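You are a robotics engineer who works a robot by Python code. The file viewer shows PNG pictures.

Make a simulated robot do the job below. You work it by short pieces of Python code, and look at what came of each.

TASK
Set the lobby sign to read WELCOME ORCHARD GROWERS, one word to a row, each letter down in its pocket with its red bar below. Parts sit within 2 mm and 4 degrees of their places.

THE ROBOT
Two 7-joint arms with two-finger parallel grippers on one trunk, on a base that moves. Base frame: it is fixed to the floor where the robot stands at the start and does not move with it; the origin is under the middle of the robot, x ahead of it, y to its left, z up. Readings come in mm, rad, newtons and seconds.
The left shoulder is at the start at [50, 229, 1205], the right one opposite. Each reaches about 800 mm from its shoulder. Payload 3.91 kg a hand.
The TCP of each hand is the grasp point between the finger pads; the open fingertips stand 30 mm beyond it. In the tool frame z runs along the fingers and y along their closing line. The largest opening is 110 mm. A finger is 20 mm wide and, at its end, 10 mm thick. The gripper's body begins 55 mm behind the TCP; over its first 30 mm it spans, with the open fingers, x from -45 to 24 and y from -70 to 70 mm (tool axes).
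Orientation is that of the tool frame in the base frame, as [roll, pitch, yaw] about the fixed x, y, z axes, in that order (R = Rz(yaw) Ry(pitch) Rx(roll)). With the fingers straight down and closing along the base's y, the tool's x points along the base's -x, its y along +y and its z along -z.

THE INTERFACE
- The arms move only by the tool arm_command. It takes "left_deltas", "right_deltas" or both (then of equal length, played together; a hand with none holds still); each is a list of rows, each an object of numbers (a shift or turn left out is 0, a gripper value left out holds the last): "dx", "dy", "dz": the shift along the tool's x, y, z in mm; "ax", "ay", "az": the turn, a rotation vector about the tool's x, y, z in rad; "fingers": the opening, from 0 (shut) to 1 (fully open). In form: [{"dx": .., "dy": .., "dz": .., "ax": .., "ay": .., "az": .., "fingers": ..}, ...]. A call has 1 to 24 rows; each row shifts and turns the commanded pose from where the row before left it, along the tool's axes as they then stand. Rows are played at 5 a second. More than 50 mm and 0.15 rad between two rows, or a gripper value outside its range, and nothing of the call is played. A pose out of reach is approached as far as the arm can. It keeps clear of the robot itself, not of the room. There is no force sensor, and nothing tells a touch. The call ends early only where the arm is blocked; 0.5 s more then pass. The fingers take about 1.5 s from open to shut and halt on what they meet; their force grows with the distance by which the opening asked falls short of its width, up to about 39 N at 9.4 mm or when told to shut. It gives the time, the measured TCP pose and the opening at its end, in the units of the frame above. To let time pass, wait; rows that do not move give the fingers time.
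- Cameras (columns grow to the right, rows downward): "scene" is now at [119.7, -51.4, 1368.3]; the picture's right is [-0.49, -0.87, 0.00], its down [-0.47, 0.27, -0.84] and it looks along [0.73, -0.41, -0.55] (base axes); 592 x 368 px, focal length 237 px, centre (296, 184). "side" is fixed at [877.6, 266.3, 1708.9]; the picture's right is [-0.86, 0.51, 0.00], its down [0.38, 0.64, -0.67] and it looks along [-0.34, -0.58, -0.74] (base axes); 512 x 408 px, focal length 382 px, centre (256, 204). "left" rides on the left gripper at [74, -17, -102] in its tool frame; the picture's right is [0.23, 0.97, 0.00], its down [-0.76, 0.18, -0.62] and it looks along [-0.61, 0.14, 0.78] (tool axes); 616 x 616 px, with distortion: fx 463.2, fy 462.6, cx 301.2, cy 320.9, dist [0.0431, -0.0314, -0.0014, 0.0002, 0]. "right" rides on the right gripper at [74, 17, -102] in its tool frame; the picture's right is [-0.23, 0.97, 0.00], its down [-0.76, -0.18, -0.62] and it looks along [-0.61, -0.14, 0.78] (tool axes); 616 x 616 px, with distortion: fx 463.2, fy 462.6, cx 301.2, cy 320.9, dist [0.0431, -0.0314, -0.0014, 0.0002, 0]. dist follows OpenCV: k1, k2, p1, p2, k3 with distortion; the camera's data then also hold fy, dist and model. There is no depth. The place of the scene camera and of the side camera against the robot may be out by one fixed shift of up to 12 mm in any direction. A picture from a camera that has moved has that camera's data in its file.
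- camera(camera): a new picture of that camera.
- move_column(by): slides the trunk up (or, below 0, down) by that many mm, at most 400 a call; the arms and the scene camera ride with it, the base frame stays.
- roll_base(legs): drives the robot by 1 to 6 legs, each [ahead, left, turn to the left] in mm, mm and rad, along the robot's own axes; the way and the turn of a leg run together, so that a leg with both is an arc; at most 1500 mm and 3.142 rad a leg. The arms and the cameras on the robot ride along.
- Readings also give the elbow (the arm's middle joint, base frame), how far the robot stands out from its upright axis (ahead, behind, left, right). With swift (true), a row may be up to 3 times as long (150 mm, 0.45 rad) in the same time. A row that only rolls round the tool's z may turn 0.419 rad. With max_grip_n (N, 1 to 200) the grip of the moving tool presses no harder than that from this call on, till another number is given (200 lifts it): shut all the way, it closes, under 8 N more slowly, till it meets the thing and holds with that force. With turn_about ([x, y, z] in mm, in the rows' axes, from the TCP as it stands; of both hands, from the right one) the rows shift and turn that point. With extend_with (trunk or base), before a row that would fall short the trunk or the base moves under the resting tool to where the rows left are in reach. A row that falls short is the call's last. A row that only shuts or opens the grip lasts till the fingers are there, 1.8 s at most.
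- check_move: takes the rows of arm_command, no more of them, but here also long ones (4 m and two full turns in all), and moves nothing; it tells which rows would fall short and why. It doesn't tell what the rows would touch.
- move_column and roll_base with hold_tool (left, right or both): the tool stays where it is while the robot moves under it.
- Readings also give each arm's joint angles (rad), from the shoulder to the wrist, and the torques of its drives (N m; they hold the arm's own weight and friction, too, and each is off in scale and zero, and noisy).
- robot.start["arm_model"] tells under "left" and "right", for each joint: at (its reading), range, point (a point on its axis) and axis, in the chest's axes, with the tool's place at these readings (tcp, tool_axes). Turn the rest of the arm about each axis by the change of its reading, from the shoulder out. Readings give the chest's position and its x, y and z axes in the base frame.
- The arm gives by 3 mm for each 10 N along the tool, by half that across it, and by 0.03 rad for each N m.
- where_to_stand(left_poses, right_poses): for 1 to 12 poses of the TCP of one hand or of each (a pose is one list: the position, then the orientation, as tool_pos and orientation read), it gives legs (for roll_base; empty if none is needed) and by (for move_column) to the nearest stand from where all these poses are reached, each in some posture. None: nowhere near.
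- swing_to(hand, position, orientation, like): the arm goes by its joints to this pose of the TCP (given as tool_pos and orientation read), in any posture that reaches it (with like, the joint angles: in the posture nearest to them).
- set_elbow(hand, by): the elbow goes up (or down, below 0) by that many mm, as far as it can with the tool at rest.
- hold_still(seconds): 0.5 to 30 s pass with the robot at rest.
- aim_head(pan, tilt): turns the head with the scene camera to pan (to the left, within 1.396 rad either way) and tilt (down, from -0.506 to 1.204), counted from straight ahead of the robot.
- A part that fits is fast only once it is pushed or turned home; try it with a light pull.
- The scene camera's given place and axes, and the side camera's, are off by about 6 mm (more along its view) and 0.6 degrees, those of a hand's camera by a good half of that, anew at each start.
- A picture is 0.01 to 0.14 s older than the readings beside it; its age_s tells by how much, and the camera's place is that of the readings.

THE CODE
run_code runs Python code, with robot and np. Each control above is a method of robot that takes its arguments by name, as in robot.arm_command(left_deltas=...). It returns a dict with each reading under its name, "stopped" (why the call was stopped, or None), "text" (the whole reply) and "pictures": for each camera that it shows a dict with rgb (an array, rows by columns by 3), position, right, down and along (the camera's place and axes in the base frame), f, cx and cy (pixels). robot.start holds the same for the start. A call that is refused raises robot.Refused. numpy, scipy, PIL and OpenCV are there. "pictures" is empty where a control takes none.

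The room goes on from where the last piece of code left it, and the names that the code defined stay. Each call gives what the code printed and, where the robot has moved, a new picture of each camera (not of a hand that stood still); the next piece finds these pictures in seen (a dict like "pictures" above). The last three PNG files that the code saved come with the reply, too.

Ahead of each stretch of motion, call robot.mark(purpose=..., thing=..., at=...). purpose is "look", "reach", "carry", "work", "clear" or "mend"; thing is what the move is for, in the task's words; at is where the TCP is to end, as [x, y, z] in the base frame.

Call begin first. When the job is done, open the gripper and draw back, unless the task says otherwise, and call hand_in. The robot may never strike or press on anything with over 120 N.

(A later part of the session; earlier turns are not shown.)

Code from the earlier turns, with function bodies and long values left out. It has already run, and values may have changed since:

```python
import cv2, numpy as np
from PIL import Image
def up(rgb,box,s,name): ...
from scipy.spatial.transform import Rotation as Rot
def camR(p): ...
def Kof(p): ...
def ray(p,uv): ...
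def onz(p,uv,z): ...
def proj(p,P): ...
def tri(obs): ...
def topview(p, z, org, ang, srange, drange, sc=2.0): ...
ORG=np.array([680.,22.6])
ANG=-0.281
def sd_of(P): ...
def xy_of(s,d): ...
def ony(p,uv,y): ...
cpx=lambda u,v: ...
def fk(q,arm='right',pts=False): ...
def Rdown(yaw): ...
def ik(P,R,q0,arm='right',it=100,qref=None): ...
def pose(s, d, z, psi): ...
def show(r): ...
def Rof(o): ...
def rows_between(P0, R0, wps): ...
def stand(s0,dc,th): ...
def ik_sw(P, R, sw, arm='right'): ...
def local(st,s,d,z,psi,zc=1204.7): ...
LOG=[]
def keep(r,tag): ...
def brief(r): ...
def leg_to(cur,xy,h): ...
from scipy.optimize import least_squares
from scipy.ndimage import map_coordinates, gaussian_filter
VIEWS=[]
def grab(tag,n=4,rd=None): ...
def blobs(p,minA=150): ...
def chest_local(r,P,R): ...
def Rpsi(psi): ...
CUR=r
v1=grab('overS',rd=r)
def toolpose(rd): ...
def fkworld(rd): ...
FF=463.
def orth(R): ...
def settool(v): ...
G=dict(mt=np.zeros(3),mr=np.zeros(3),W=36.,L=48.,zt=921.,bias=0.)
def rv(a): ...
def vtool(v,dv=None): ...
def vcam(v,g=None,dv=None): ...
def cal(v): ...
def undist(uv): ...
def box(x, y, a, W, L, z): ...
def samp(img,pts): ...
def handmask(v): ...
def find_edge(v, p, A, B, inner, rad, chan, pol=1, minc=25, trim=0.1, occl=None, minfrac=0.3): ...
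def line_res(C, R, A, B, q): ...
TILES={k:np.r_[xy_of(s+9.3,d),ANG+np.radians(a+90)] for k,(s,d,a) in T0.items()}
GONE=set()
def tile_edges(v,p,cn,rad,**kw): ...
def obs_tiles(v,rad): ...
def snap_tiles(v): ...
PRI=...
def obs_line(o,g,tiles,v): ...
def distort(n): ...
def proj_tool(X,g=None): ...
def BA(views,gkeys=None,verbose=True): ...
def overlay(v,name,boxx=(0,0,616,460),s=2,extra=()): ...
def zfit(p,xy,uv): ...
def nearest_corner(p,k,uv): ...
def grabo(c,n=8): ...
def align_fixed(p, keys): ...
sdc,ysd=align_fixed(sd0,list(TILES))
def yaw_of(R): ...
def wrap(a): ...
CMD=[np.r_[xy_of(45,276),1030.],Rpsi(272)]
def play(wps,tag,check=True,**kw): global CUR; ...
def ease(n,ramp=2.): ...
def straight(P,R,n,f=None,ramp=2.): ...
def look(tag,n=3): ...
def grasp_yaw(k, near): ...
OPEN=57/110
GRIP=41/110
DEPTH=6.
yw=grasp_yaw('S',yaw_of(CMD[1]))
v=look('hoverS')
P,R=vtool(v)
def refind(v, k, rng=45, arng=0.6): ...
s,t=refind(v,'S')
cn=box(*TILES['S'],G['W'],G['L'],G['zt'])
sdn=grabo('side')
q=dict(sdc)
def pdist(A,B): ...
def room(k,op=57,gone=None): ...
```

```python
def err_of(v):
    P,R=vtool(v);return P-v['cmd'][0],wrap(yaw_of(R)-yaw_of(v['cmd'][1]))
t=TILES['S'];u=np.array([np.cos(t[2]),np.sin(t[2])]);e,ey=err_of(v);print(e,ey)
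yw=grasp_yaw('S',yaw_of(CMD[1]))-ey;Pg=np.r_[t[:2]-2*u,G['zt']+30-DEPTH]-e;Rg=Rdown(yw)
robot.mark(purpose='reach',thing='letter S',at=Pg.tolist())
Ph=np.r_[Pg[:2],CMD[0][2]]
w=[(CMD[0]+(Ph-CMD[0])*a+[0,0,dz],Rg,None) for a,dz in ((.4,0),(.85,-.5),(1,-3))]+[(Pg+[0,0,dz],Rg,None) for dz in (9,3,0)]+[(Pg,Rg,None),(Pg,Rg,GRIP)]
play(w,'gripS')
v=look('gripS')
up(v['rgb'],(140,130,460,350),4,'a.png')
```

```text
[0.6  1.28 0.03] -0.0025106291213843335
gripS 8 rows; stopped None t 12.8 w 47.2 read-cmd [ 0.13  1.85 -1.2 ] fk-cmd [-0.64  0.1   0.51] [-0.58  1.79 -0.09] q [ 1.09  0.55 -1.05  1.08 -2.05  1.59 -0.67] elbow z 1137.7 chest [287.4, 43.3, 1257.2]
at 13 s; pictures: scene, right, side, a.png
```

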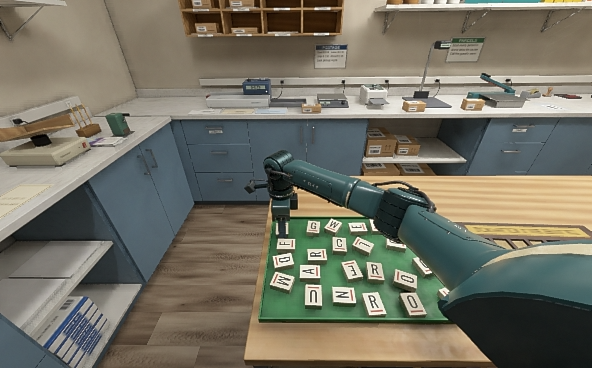

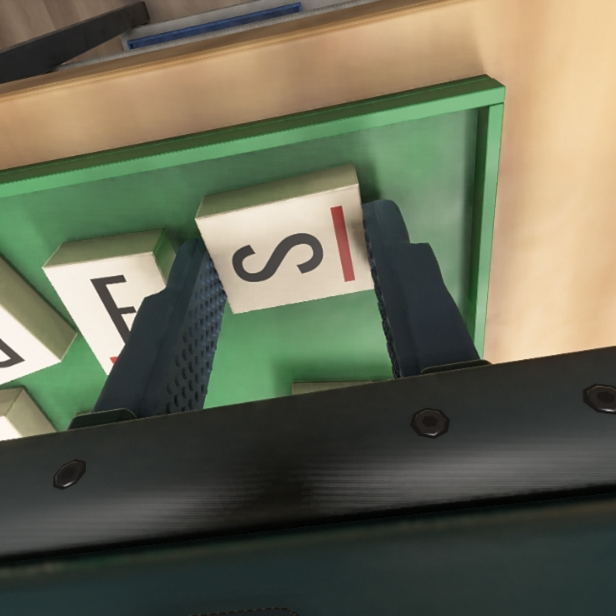

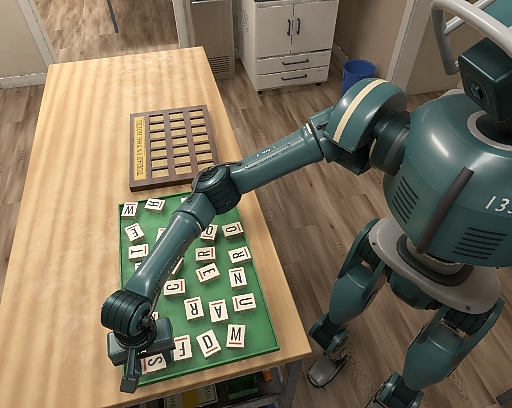

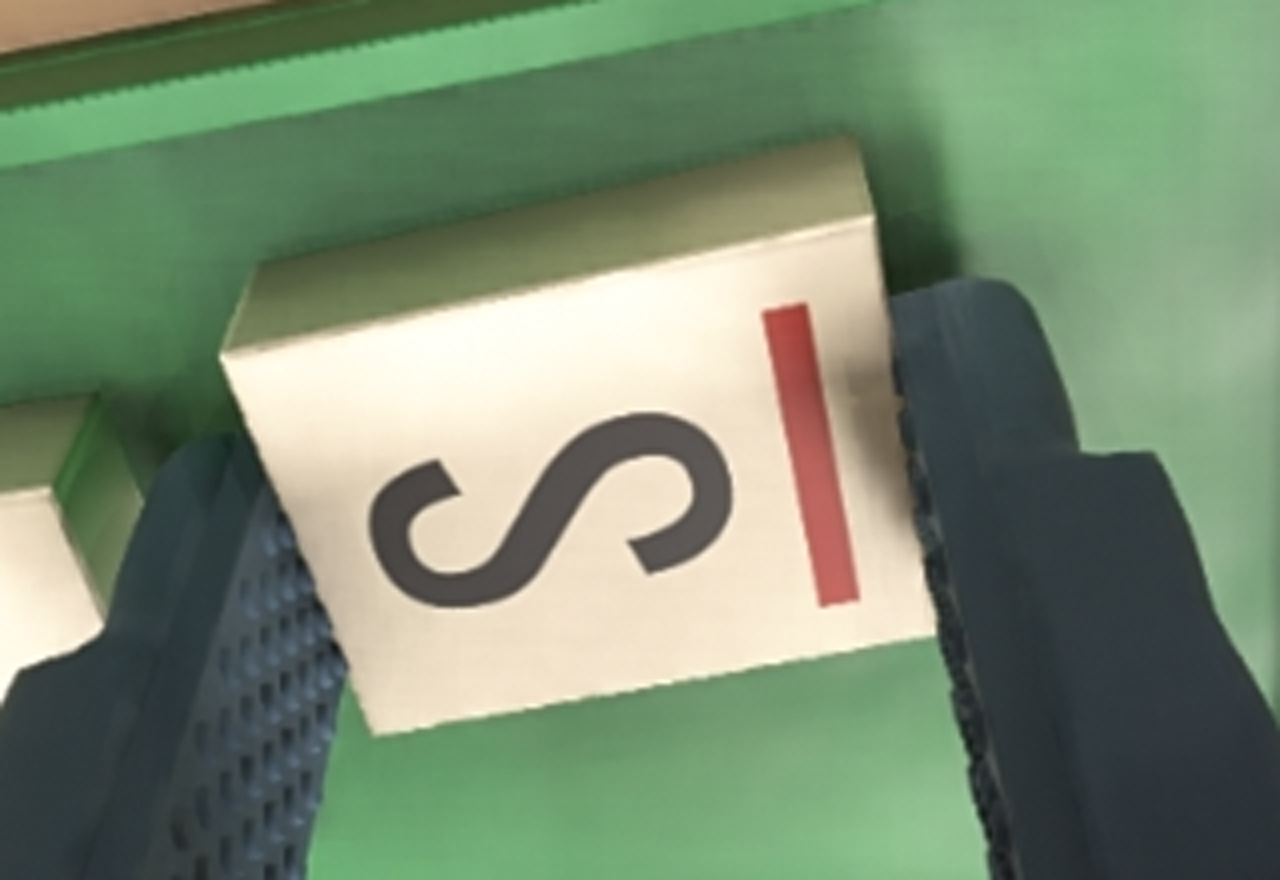

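```python
TH=15.
FLIP=np.array([[1,0,0],[0,-1,0],[0,0,-1.]])
def held_corners(P,R,h,dz=0):
    # h: top-face centre in tool frame + small rotation; corners ccw from above
    c=box(0,0,np.pi/2,G['W'],G['L'],-dz)@FLIP
    return P+(h[:3]+c@rv(h[3:]).T)@R.T
def fit_held(v,h0=None,zprior=None,verbose=True):
    P,R=vtool(v);p=cal(v);C,Rc=vcam(v);h=np.array([0,0,30-DEPTH,0,0,0.]) if h0 is None else h0.copy()
    ch=v['img'][...,2]*.6+v['img'][...,0]*.4;vv=dict(mask=np.zeros((616,616),'f4'),img=v['img'])
    zp=zprior or (30-DEPTH,1.5)
    for rad in (9,4,2.5):
        cn=held_corners(P,R,h);ob=[]
        for j in range(4):
            r=find_edge(vv,p,cn[j],cn[(j+1)%4],cn.mean(0),rad,ch,minc=15,minfrac=.25)
            if r: ob.append((j,*r))
        def f(x):
            c=held_corners(P,R,x)
            r=[(line_res(C,Rc,c[j],c[(j+1)%4],q)-G['bias'])/(.15 if j%2 else .3) for j,q,n in ob]
            return np.r_[np.concatenate(r),x[0]/5,x[1]/1.,(x[2]-zp[0])/zp[1],x[3]/.01,x[4]/.03,x[5]/.02]
        s=least_squares(f,h,loss='soft_l1',f_scale=2);h=s.x
    v['held']=h;v['heldobs']=ob
    if verbose: print('held',h[:3],'rot mrad',h[3:]*1000,'edges',[(j,n) for j,q,n in ob],'res',np.abs(s.fun[:2*len(ob)]).max().round(1))
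    return h
v['gone'].add('S');GONE.add('S');obs_tiles(v,4);BA(VIEWS)
h=fit_held(v);P,R=vtool(v);print('world top',P+R@h[:3],G['zt'],err_of(v))
overlay(v,'a.png',(140,130,460,350),4,[(held_corners(P,R,h),(255,0,0)),(held_corners(P,R,h,TH),(0,255,255))])
# sign estimate from the side camera
sdn_=dict(sdc);sdn_['rgb']=sdn['rgb']
def b2sd(u,v_): return u/1.5-50,360-v_/1.5
print(b2sd(960,252),b2sd(1388,268),b2sd(953,457),b2sd(1381,473))
```

```text
rms 0.53 396 5
mt=[-2.15  1.98  1.39]±[0.45 0.23 0.89]; mr=[-0.79 -2.25 -9.66]±[0.82 0.84 1.44]; W=35.827±[0.07]; L=47.775±[0.09]; zt=921.462±[0.79]; bias=0.14±[0.03]; fy=0.143±[0.32]; fx=-0.33±[0.13]; fz=-0.039±[0.49]
A 100 [ 0.1   0.02  0.16 -1.39  0.23 -0.29]
overS 21 [-0.06  0.16  0.14 -0.55 -0.92  0.2 ]
hoverS 10 [-0.54 -0.39 -0.14 -0.8  -0.34  0.46]
gripS 4 [ 0.49  0.2  -0.17  0.38 -0.   -0.32]
held [ 0.39 -0.48 24.85] rot mrad [ -6.32 -11.79  -7.24] edges [(0, 47), (1, 58), (2, 51), (3, 60)] res 1.5
world top [912.84 -83.63 920.3 ] 921.4621838291667 (array([ 0.1 ,  0.31, -0.16]), np.float64(7.289261546006287e-05))
(590.0, 192.0) (875.3333333333334, 181.33333333333334) (585.3333333333334, 55.333333333333314) (870.6666666666666, 44.666666666666686)
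at 13 s; pictures: a.png
```

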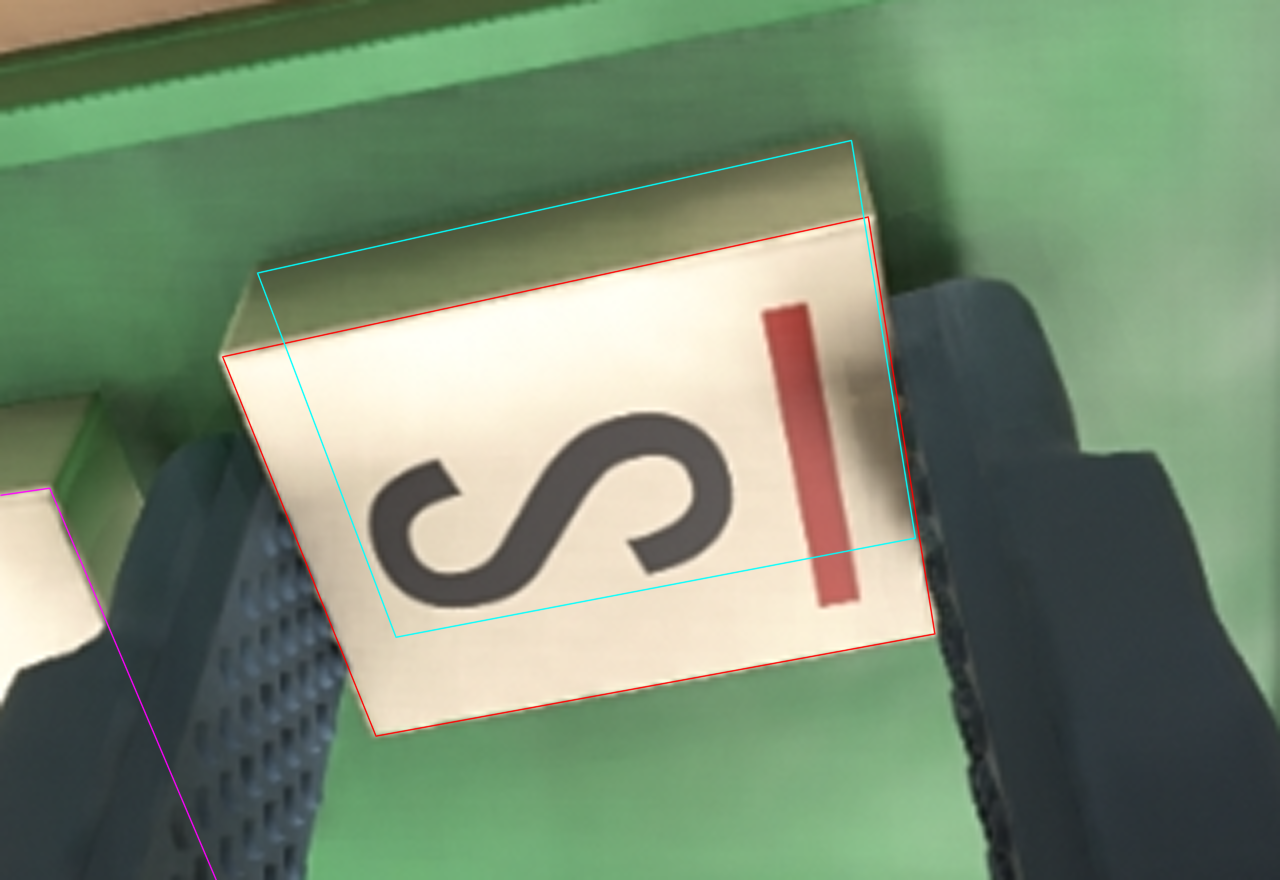

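```python
PRI.update(bl=(25.,2.),bt=(3.,1.),by=(17.5,2.),TH=(15.3,1.5),bbias=(0.,.2))
for k in PRI: G.setdefault(k,PRI[k][0])
def barbox(t,g,z):
    u=np.array([np.cos(t[2]),np.sin(t[2])]);return box(*(t[:2]-g['by']*u),t[2],g['bl'],g['bt'],z)
def obs_line(o,g,tiles,v):
    if o[0]=='tile':
        t=tiles[o[1]];j=o[2]%4;z=g['zt'] if not o[1].startswith('p') else g['zp']
        if o[2]<4: cn=box(*t,g['W'],g['L'],z);b=g['bias']
        elif o[2]<8: cn=barbox(t,g,z);b=g['bbias']
        else: cn=box(*t,g['W'],g['L'],z-g['TH']);b=0.
        return cn[j],cn[(j+1)%4],b
    return sign_line(o,g)
def obs_tiles(v,rad,keys=None):
    p=cal(v);v['obs']=[o for o in v['obs'] if o[0]!='tile'];im=v['img'];oc=v.get('occl')
    chb=im[...,1];chl=(im[...,0]-im[...,1])/(im[...,1]+20)*200
    for k,t in TILES.items():
        if k in v['gone'] or k in v.get('notyet',()) or (keys and k not in keys): continue
        z=G['zt'] if not k.startswith('p') else G['zp'];cn=box(*t,G['W'],G['L'],z)
        es=tile_edges(v,p,cn,rad,occl=oc)
        for j,q,n in es: v['obs'].append(('tile',k,j,q,n))
        if np.linalg.norm(cn.mean(0)-p['position'])<270 and es:
            bb=barbox(t,G,z)
            for j in range(4):
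                r=find_edge(v,p,bb[j],bb[(j+1)%4],bb.mean(0),min(rad,2.5),chb,pol=-1,minfrac=.6,trim=.1 if j%2==0 else .28,occl=oc)
                if r: v['obs'].append(('tile',k,4+j,*r))
            if k.startswith('p'): continue
            lo=cn-[0,0,G['TH']]
            for j in range(4):
                e=lo[(j+1)%4]-lo[j];nn=np.array([e[1],-e[0],0])/np.linalg.norm(e);d=p['position']-lo[j]
                if d@nn/d[2]>.3:
                    r=find_edge(v,p,lo[j],lo[(j+1)%4],lo.mean(0),min(rad,3),chl,minc=15,minfrac=.7,occl=oc)
                    if r: v['obs'].append(('tile',k,8+j,r[0],r[1]/6))
# rough bar geometry first
p=cal(v1);t=TILES['S_old'];u=np.array([np.cos(t[2]),np.sin(t[2])]);r_=np.array([u[1],-u[0]])
Q=onz(p,[(220+x/5-.4,10+y/5-.4) for x,y in ((557,460),(594,453),(644,756),(609,765))],G['zt'])[:,:2]-t[:2];print(Q@r_,Q@u)
G['bl']=float(np.abs(Q@r_).mean()*2);G['by']=float(-(Q@u).mean());G['bt']=float(np.abs(Q@u+G['by']).mean()*2)
for i in range(2):
    for vv in VIEWS: obs_tiles(vv,3)
    BA(VIEWS,verbose=i)
def fit_held(v,barside,h0=None,zprior=None,verbose=True):
    # barside: +1 if the red bar is at the tool's +y end
    P,R=vtool(v);p=cal(v);C,Rc=vcam(v);h=np.array([0,0,30-DEPTH,0,0,0.]) if h0 is None else h0.copy()
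    im=v['img'];ch=im[...,2]*.6+im[...,0]*.4;vv=dict(mask=np.zeros((616,616),'f4'),img=im)
    zp=zprior or (30-DEPTH,1.5)
    c0=box(0,0,np.pi/2,G['W'],G['L'],0)@FLIP;b0=box(0,-barside*G['by'],np.pi/2,G['bl'],G['bt'],0)@FLIP
    segs=[('near',c0[1],c0[2],c0.mean(0),ch,1,G['bias'],.12,.06),('far',c0[3],c0[0],c0.mean(0),ch,1,G['bias'],.15,.12),
          ('-y',c0[2],c0[3],c0.mean(0),ch,1,G['bias'],.3,.05),('+y',c0[1]-[6.5,0,0],c0[1],c0.mean(0),ch,1,G['bias'],.25,.12)]
    for j in range(4): segs.append(('bar%d'%j,b0[j],b0[(j+1)%4],b0.mean(0),im[...,1],-1,G['bbias'],.12 if j%2==0 else .3,.08 if j%2==0 else .28))
    W_=lambda X,x:P+(x[:3]+X@rv(x[3:]).T)@R.T
    for rad in (9,4,2.5):
        ob=[]
        for sg in segs:
            if rad>5 and sg[0].startswith('bar'): continue
            r=find_edge(vv,p,W_(sg[1],h),W_(sg[2],h),W_(sg[3],h),rad,sg[4],pol=sg[5],minc=12,minfrac=.25,trim=sg[8])
            if r: ob.append((sg,*r))
        def f(x):
            r=[(line_res(C,Rc,W_(sg[1],x),W_(sg[2],x),q)-sg[6])/sg[7] for sg,q,n in ob]
            return np.r_[np.concatenate(r),x[0]/5,x[1]/1.,(x[2]-zp[0])/zp[1],x[3]/.01,x[4]/.03,x[5]/.02]
        s=least_squares(f,h,loss='soft_l1',f_scale=2);h=s.x
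    v['held']=h;sig=np.sqrt(np.diag(np.linalg.inv(s.jac.T@s.jac)))
    if verbose: print('held',h[:3],'rot mrad',h[3:]*1000,'sig',sig*[1,1,1,1e3,1e3,1e3],{sg[0]:round(float(np.abs(s.fun[2*i:2*i+2]).max()),1) for i,(sg,q,n) in enumerate(ob)})
    return h
h=fit_held(v,+1);P,R=vtool(v);print('world top',P+R@h[:3],G['zt'])
overlay(v,'a.png',(140,130,460,350),4,[(held_corners(P,R,h),(255,0,0)),(held_corners(P,R,h,G['TH']),(0,255,255))]);overlay(v1,'b.png')
```

```text
[ 12.82  12.63 -13.08 -13.14] [-15.32 -18.41 -18.32 -15.11]
rms 0.74 447 1
mt=[-2.29  1.96  1.33]±[0.45 0.23 0.89]; mr=[-0.89 -1.2  -9.65]±[0.82 0.82 1.44]; W=35.888±[0.07]; L=47.847±[0.08]; zt=921.24±[0.79]; bias=0.113±[0.03]; fy=0.136±[0.32]; fx=-0.335±[0.13]; fz=-0.039±[0.49]; bl=25.792±[0.13]; bt=3.369±[0.12]; by=16.819±[0.03]; TH=15.916±[0.06]; bbias=-0.214±[0.12]
A 100 [ 0.11  0.02  0.19 -1.58 -0.25  0.07]
overS 32 [-0.17  0.13  0.04 -1.01 -0.99  0.34]
hoverS 20 [-0.48 -0.38 -0.09 -0.46 -0.52 -0.03]
gripS 6 [ 0.54  0.23 -0.13  0.83 -0.16 -0.34]
held [ 0.6  -0.36 24.37] rot mrad [-8.62 -2.24 -4.78] sig [0.14 0.02 0.24 5.47 4.33 2.34] {'near': 3.5, 'far': 0.8, '-y': 1.9, '+y': 0.7, 'bar0': 1.0, 'bar1': 0.4, 'bar2': 1.6, 'bar3': 3.5}
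world top [913.07 -83.42 920.81] 921.2400690706969
at 13 s; pictures: a.png, b.png
```

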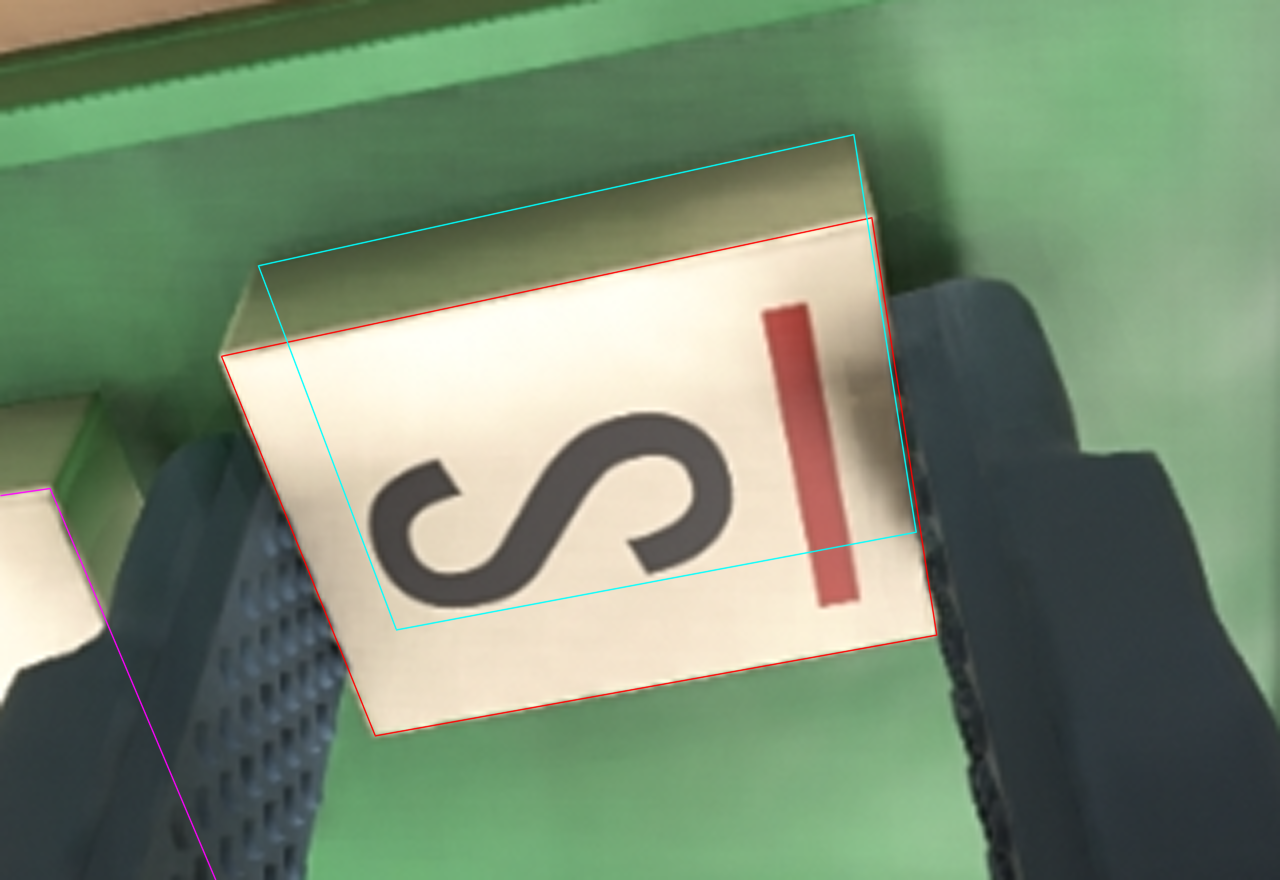

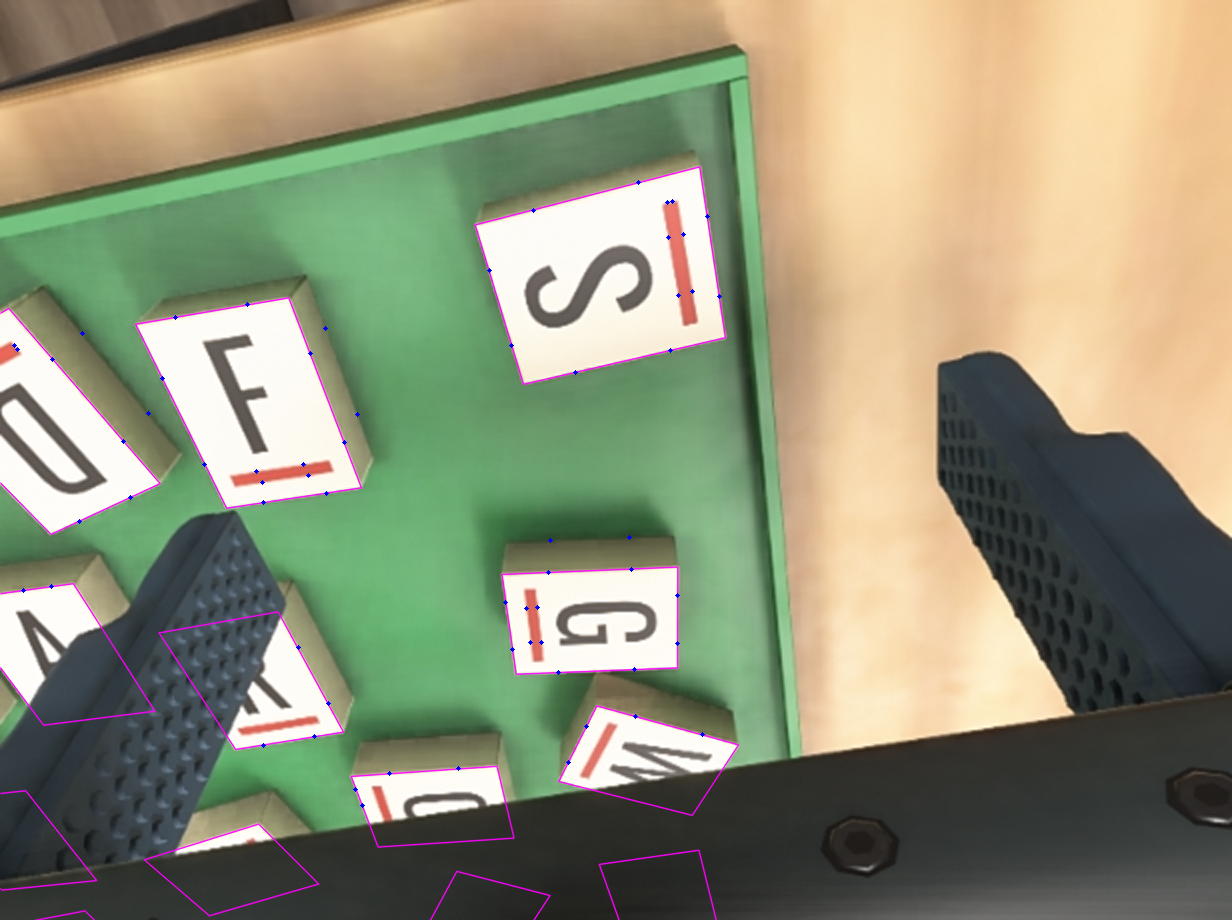

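```python
PRI.update(W=(36.,.05),L=(48.,.05),TH=(16.,.1))
BA(VIEWS)
def hyp(st,s,d,z,psi):
    C,Rz,hh=st;x,y,h0=CUR['robot x, y, heading'];R0=Rot.from_euler('z',h0).as_matrix();M=R0@Rz.T
    return M@(np.r_[xy_of(s,d),z]-C)+[x,y,0],M@Rpsi(psi)
def try_stand(st,seq):
    wp=[(CMD[0]+[0,0,60],CMD[1],None)]
    for s,d,z,psi in seq: wp.append((*hyp(st,s,d,z,psi),None))
    return robot.check_move(right_deltas=rows_between(CMD[0],CMD[1],wp))['text'][:330]
for th,dc in ((30,-382),(35,-378),(40,-378)):
    st=stand(455,dc,th);print(th,dc,sd_of(st[0]))
    print(' ',try_stand(st,[(500,150,1000,180),(874,45,990,90),(874,45,950,90),(874,45,1000,90),(500,100,1000,180),(129,261,1000,262),(129,261,945,262),(129,261,1000,262),(878,181,1000,268),(878,181,950,268)]))
    print(' ',try_stand(st,[(48,81,1000,163),(48,81,945,163),(48,81,1000,163),(588,55,1000,268),(588,55,950,268),(588,55,1000,268),(426,51,1000,200),(426,51,945,200),(426,51,1000,200),(876,113,1000,268),(876,113,950,268)]))
x0,y0,h0=CUR['robot x, y, heading']
def show2(r):
    if r['legs'] is None: return None
    x,y,h=CUR['robot x, y, heading']
    for a,l,t in r['legs']:
        x+=a*np.cos(h)-l*np.sin(h);y+=a*np.sin(h)+l*np.cos(h);h+=t
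    return sd_of([x,y]).round(),round(np.degrees(h-ANG)),r['by']
for s in (250,400,550,700):
    for d in (300,345): print(s,d,show2(robot.where_to_stand(right_poses=[pose(s,d,955,270)])))
```

```text
rms 0.74 447 1
mt=[-1.91  2.04  0.63]±[0.38 0.23 0.79]; mr=[-1.03 -1.08 -9.79]±[0.82 0.81 1.44]; W=35.985±[0.03]; L=47.971±[0.04]; zt=921.459±[0.77]; bias=0.091±[0.02]; fy=0.422±[0.27]; fx=-0.284±[0.13]; fz=-0.019±[0.49]; bl=25.853±[0.13]; bt=3.379±[0.12]; by=16.853±[0.02]; TH=15.951±[0.05]; bbias=-0.217±[0.12]
A 100 [ 0.01 -0.01  0.46 -1.66 -0.41  0.1 ]
overS 32 [-0.17  0.1   0.   -0.96 -0.99  0.33]
hoverS 20 [-0.42 -0.37 -0.22 -0.35 -0.56 -0.  ]
gripS 6 [ 0.58  0.28 -0.25  0.81 -0.29 -0.36]
30 -382 [ 281.68 -382.  ]
  every row is in reach
  every row is in reach
35 -378 [ 296.09 -378.  ]
  every row is in reach
  every row is in reach
40 -378 [ 311.72 -378.  ]
  every row is in reach
  every row is in reach
250 300 (array([  92., -382.]), 45, -100.0)
250 345 (array([  92., -382.]), 60, -100.0)
400 300 (array([ 259., -372.]), 45, 0.0)
400 345 (array([ 259., -372.]), 60, -100.0)
550 300 (array([ 259., -372.]), 45, -100.0)
550 345 (array([ 259., -372.]), 45, -100.0)
700 300 (array([ 529., -391.]), 45, -100.0)
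700 345 (array([ 529., -391.]), 60, -100.0)
at 13 s; pictures: scene, side
```

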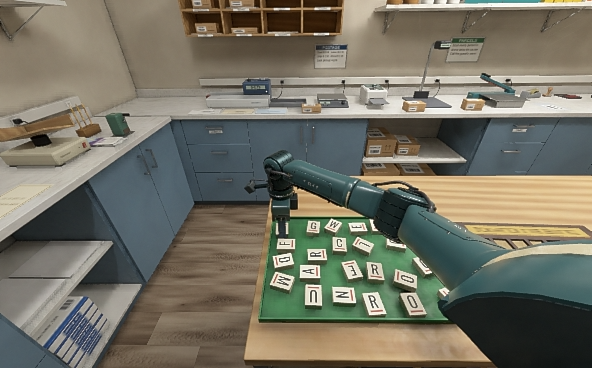

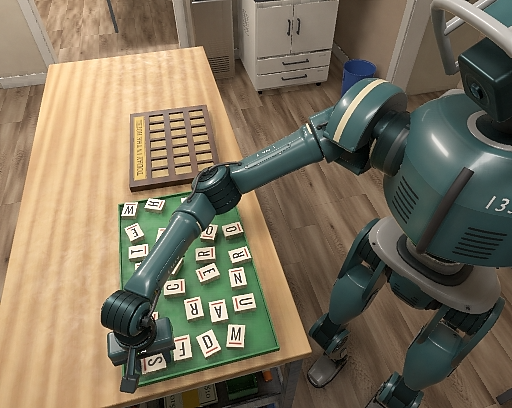

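```python
def travel(P1,dyaw,lift=(8,26),zmid=None,f=None,flift=None,vmax=44.,start=None,nmin=4):
    P0_,R0_=start or CMD;P1=np.array(P1,float);y0=yaw_of(R0_)
    w=[(P0_+[0,0,dz],R0_,flift) for dz in lift];Ps=w[-1][0] if w else P0_
    zmid=max(Ps[2],P1[2]) if zmid is None else zmid
    n=max(nmin,int(np.ceil(abs(dyaw)/.148)))
    while True:
        u=ease(n,min(3.,n/2.5));uy=ease(n,1.)
        if np.abs(np.diff(np.r_[0,uy])*dyaw).max()>.149 and len(w)+n>=23: uy=np.arange(1,n+1)/n
        k=np.arange(1,n+1);m=min(4.,n/2)
        a=np.clip(1-k/m,0,1)**2;x=np.clip(1-(n-k)/(m+.5),0,1);b=3*x**2-2*x**3
        z=zmid-(zmid-Ps[2])*a-(zmid-P1[2])*b
        pts=np.c_[Ps[:2]+(P1[:2]-Ps[:2])*u[:,None],z];st=np.linalg.norm(np.diff(np.vstack([Ps,pts]),axis=0),axis=1)
        if st.max()<=(vmax if len(w)+n<23 else 49.5) and np.abs(np.diff(np.r_[0,uy])*dyaw).max()<=.1495: break
        n+=1
    return w+[(pts[i],Rdown(y0+dyaw*uy[i]),f) for i in range(n)]
stB=stand(455,-372,36)
P1,R1=hyp(stB,835,75,1065,88);dy=wrap(yaw_of(R1)-yaw_of(CMD[1])+np.pi)-np.pi
dy=max(dy,-3.2);print(sd_of(P1),np.degrees(dy))
w=travel(P1,dy);print(len(w))
robot.mark(purpose='carry',thing='letter S',at=[*map(float,xy_of(874,45)),955])
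play(w,'carryS')
print(robot.camera(camera='right')['pictures']['right']['rgb'][260,330])
assert 45<CUR['right_width']<49
b0=CUR['robot x, y, heading'];leg=leg_to(b0,stB[0][:2],stB[2]);print(leg)
r=keep(robot.roll_base(legs=[leg]),'B');CUR=r;brief(r);b1=r['robot x, y, heading'];print(sd_of(b1[:2]),np.degrees(b1[2]-ANG))
v=look('overSign');CMD[0],CMD[1]=v['P0'].copy(),Rdown(yaw_of(v['R0']));v['cmd']=(CMD[0].copy(),CMD[1].copy());print(sd_of(CMD[0]),CMD[0],np.degrees(yaw_of(CMD[1])-ANG))
h=fit_held(v,+1,h)
Image.fromarray(topview(cal(v),921,ORG,ANG,(520,940),(-30,300),3)).save('a.png')
up(v['rgb'],(0,0,616,440),2.2,'b.png')
```

```text
[672.73   4.97] -183.34649444186346
24
carryS 24 rows; stopped None t 18.0 w 47.2 read-cmd [ 0.98 -0.47  0.5 ] fk-cmd [ 0.6  -1.27 -0.83] [ 0.53 -4.98 -2.09] q [ 0.92  2.32 -1.58  1.51 -1.06  1.12  1.19] elbow z 1373.2 chest [288.7, 43.2, 1254.6]
[255 247 230]
[-104.15939934039541, -179.35575412686845, 0.1073185307179586]
stopped None t 20.3 R [520.3, -795.9, 1064.7] [-3.138, 0.0, -1.764] w 47.2 q [0.918, 2.32, -1.581, 1.513, -1.061, 1.124, 1.185] base [239.3, -153.7, 0.35] chest [238.4, -152.6, 1255.5]
[ 291.6  -374.52] 36.153636872754944
[831.    73.42] [ 520.08 -796.17 1064.97] 95.05633577006618
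held [ 1.15 -0.31 23.97] rot mrad [-12.76 -11.42  -7.27] sig [0.2  0.02 0.35 7.82 5.56 2.58] {'near': 0.9, 'far': 2.5, '-y': 2.1, '+y': 2.5, 'bar0': 1.2, 'bar1': 3.9, 'bar2': 1.5, 'bar3': 4.5}
at 20 s; pictures: scene, right, left, side, a.png, b.png
```

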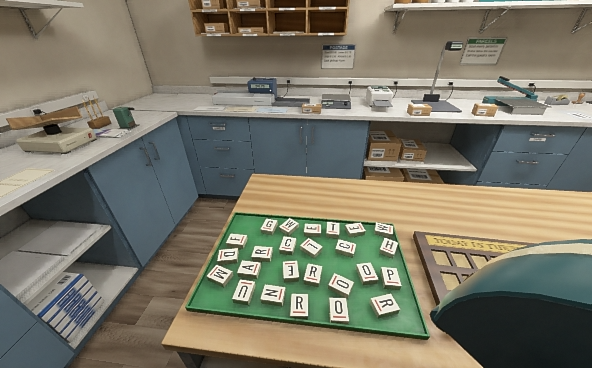

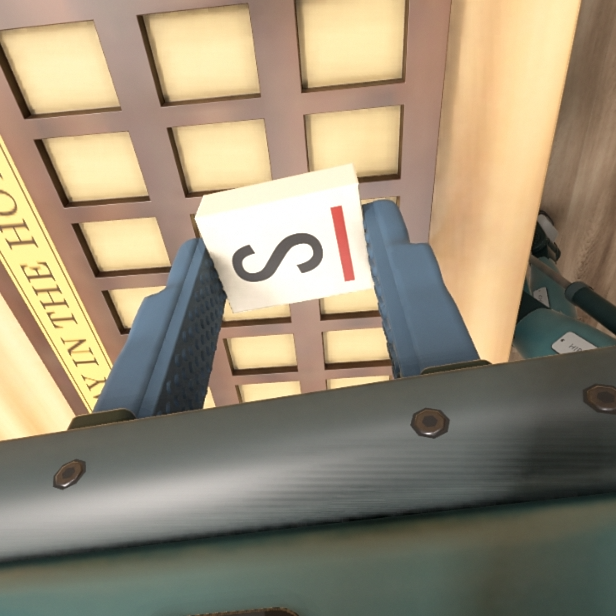

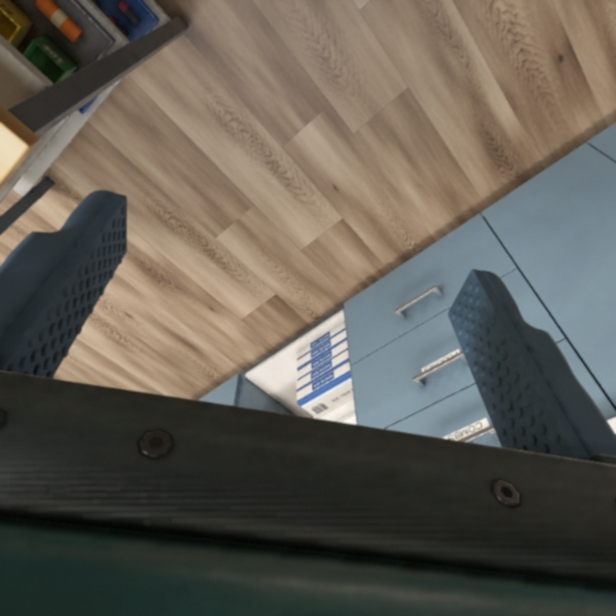

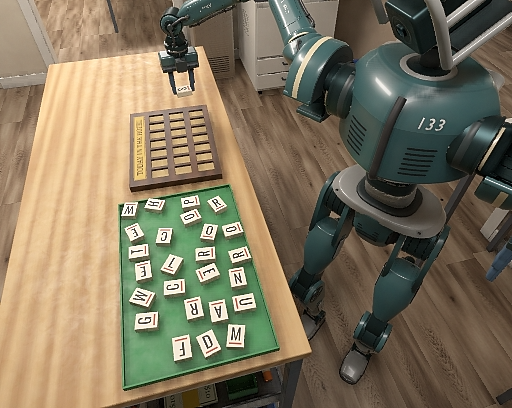

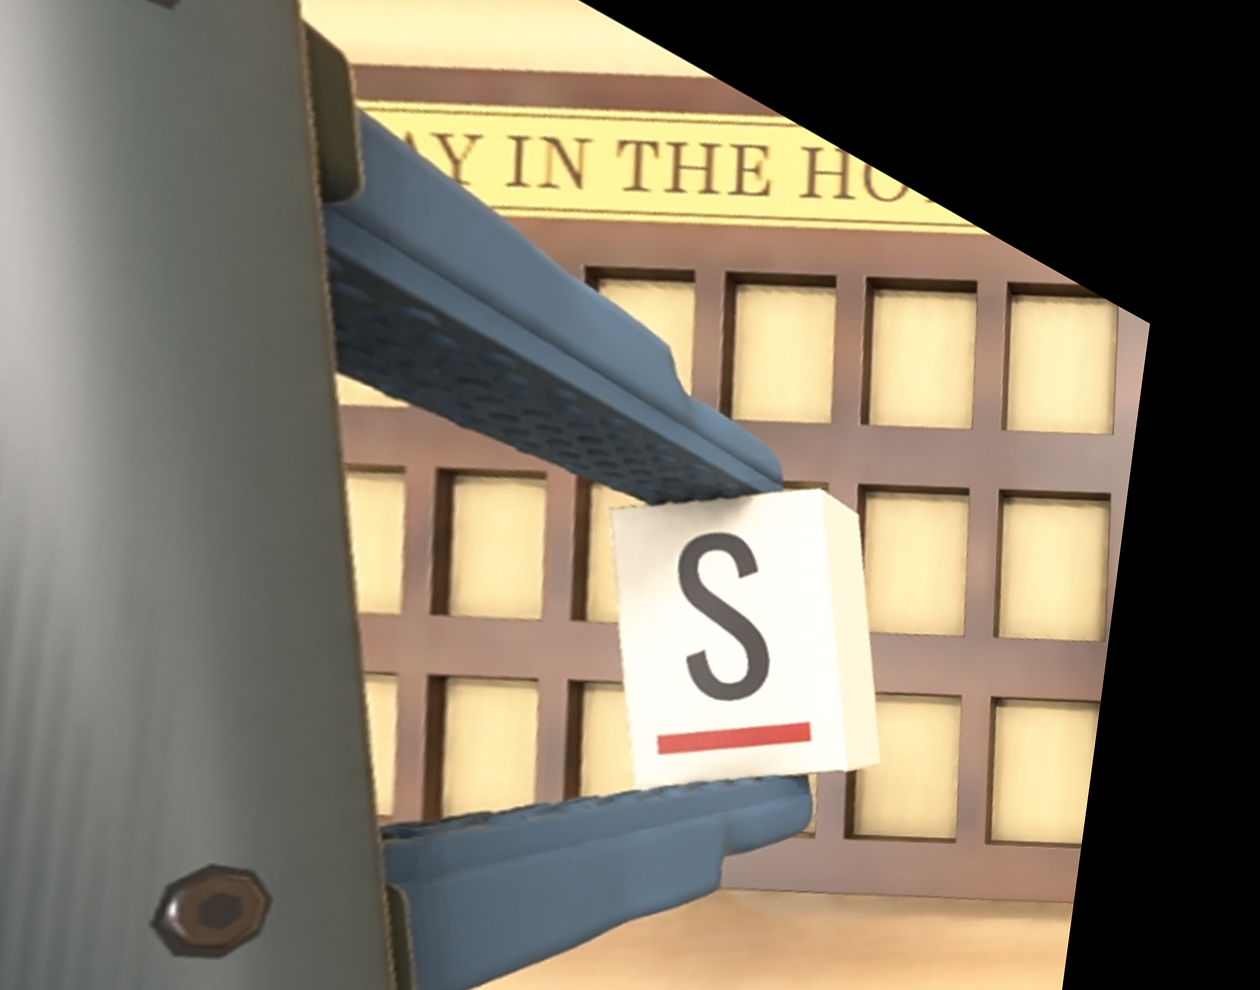

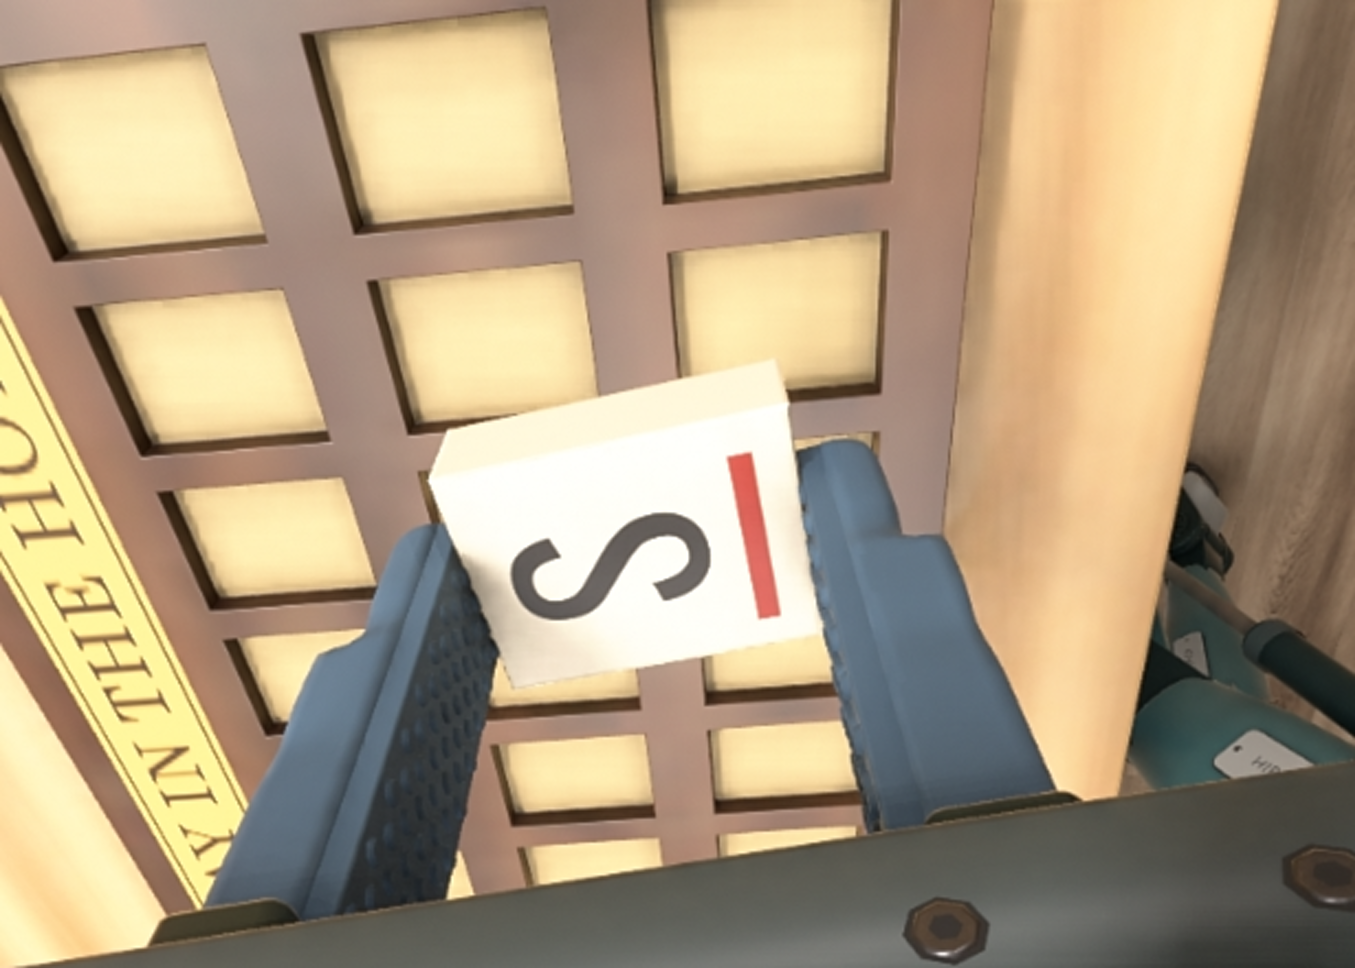

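```python
def hull_fill(m,uv):
    cv2.fillConvexPoly(m,cv2.convexHull(np.round(uv).astype(np.int32)),1)
def cuboid(x,y,z): return np.array([[a,b,c] for a in x for b in y for c in z],float)
def handmask(v):
    if 'mask' not in v:
        m=np.zeros((616,616),'u1');w=v['rd']['right_width']/2
        for s in (1,-1):
            hull_fill(m,proj_tool(cuboid((-10.5,10.5),(s*(w-.5),s*(w+10.5)),(-30,30))))
            hull_fill(m,proj_tool(cuboid((-10.5,11),(s*(w-.5),s*(w+17)),(-45,10))))
            hull_fill(m,proj_tool(cuboid((-12,13),(s*(w-.5),s*(w+20)),(-50,-25))))
        yy,xx=np.mgrid[:616,:616];m[yy>434-xx*0.148]=1
        if v.get('held') is not None:
            h=v['held'];I=np.eye(3);hull_fill(m,proj_tool(np.vstack([held_corners(np.zeros(3),I,h),held_corners(np.zeros(3),I,h,16)])))
        v['mask']=cv2.dilate(m,np.ones((9,9),'u1')).astype('f4')
    return v['mask']
PRI.update(sx=(0,50),sy=(0,50),sa=(ANG-.04,.1),zs=(921.,4.),px=(47.4,1.),py=(68.8,1.),pw=(37.5,1.),pl=(49.5,1.),pd=(6.,2.),sb1=(0.,.2),sb2=(0.,.2),zp=(931.,4.))
def t2sd(u,v_): return 520+u/3,300-v_/3
c=xy_of(*t2sd(912,562));a_=ANG-.04
c=c-2*47.4*np.array([np.sin(a_),-np.cos(a_)]);PRI['sx']=(c[0],20.);PRI['sy']=(c[1],20.)
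for k in PRI: G.setdefault(k,PRI[k][0])
def pocket(r,c,g=None): # r,c from 1
    g=g or G;a=g['sa'];u=np.array([np.cos(a),np.sin(a)]);rr=np.array([u[1],-u[0]])
    return np.r_[np.array([g['sx'],g['sy']])+(c-4)*g['px']*rr+(2-r)*g['py']*u,a]
def sign_line(o,g):
    j=o[2]%4;kind=o[2]//4
    cn=box(*pocket(*o[1],g),g['pw'],g['pl'],g['zs']-(g['pd'] if kind==2 else 0))
    return cn[j],cn[(j+1)%4],(g['sb1'],g['sb2'],g['sb1'])[kind]
FILLED={}
def set_occl(v):
    p=cal(v);m=np.zeros((616,616),'u1')
    for rc in v.setdefault('filled',dict(FILLED)):
        cn=box(*pocket(*rc),38,50,G['zs']);X=np.vstack([cn,cn+[0,0,11]]);c=(X-p['position'])@camR(p)
        if (c[:,2]>20).all() and np.abs(c[:,:2]/c[:,2:]).max()<1.4: hull_fill(m,proj(p,X))
    return cv2.dilate(m,np.ones((9,9),'u1')).astype('f4')
def obs_sign(v,rad):
    p=cal(v);v['obs']=[o for o in v['obs'] if o[0]!='sign'];ch=v['img'][...,1];oc=set_occl(v);lg=np.log(ch+15)*80
    for r in (1,2,3):
        for c in range(1,8):
            if (r,c) in v['filled']: continue
            cn=box(*pocket(r,c),G['pw'],G['pl'],G['zs']);lo=cn-[0,0,G['pd']]
            if np.linalg.norm(cn.mean(0)-p['position'])>430: continue
            for j in range(4):
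                A_,B_=cn[j],cn[(j+1)%4];e=B_-A_;nn=np.array([e[1],-e[0],0])/np.linalg.norm(e);d=p['position']-(A_+B_)/2
                vis=-(d@nn)/d[2]*G['pd']*FF/np.linalg.norm(d)*.8
                if vis<-.5:
                    q=find_edge(v,p,A_,B_,cn.mean(0),rad,ch,pol=1,occl=oc,trim=.17)
                    if q: v['obs'].append(('sign',(r,c),j,*q))
                elif vis>3.5:
                    q=find_edge(v,p,A_,B_,cn.mean(0),rad,ch,pol=-1,minc=15,occl=oc,trim=.12)
                    if q: v['obs'].append(('sign',(r,c),4+j,*q))
                    q=find_edge(v,p,lo[j],lo[(j+1)%4],lo.mean(0),rad,ch,pol=1,occl=oc,trim=.2)
                    if q: v['obs'].append(('sign',(r,c),8+j,q[0],q[1]/6))
def pk_extra(): return [(box(*pocket(r,c),G['pw'],G['pl'],G['zs']),(0,255,0)) for r in (1,2,3) for c in range(1,8)]
v.pop('mask',None)
for rad in (7,4,2.5):
    obs_sign(v,rad);BA(VIEWS,verbose=rad<3)
overlay(v,'a.png',(0,0,616,440),2.4,pk_extra())
```

```text
rms 0.76 543 0
mt=[-1.88  2.13  0.61]±[0.37 0.22 0.78]; mr=[-0.46 -1.17 -9.79]±[0.68 0.67 1.44]; W=35.985±[0.03]; L=47.97±[0.04]; zt=921.528±[0.76]; bias=0.093±[0.02]; fy=0.438±[0.27]; fx=-0.282±[0.13]; fz=-0.026±[0.49]; bl=25.852±[0.13]; bt=3.377±[0.12]; by=16.854±[0.02]; TH=15.948±[0.05]; bbias=-0.216±[0.12]; sx=590.76±[0.97]; sy=-710.536±[1.36]; sa=-0.32±[0.]; zs=920.515±[2.13]; px=47.042±[0.39]; py=69.197±[0.58]; pw=37.085±[0.32]; pl=49.404±[0.42]; pd=7.063±[0.28]; sb1=-0.028±[0.14]; sb2=0.068±[0.13]; zp=931.0±[4.]
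A 100 [-0.    0.02  0.47 -1.33 -0.38  0.18]
overS 32 [-0.14  0.09  0.01 -0.93 -1.21  0.38]
hoverS 20 [-0.42 -0.37 -0.22 -0.38 -0.75 -0.04]
gripS 6 [ 0.57  0.26 -0.26  0.82 -0.34 -0.4 ]
overSign 39 [-0.    0.    0.   -0.03 -0.78  0.01]
at 20 s; pictures: a.png
```

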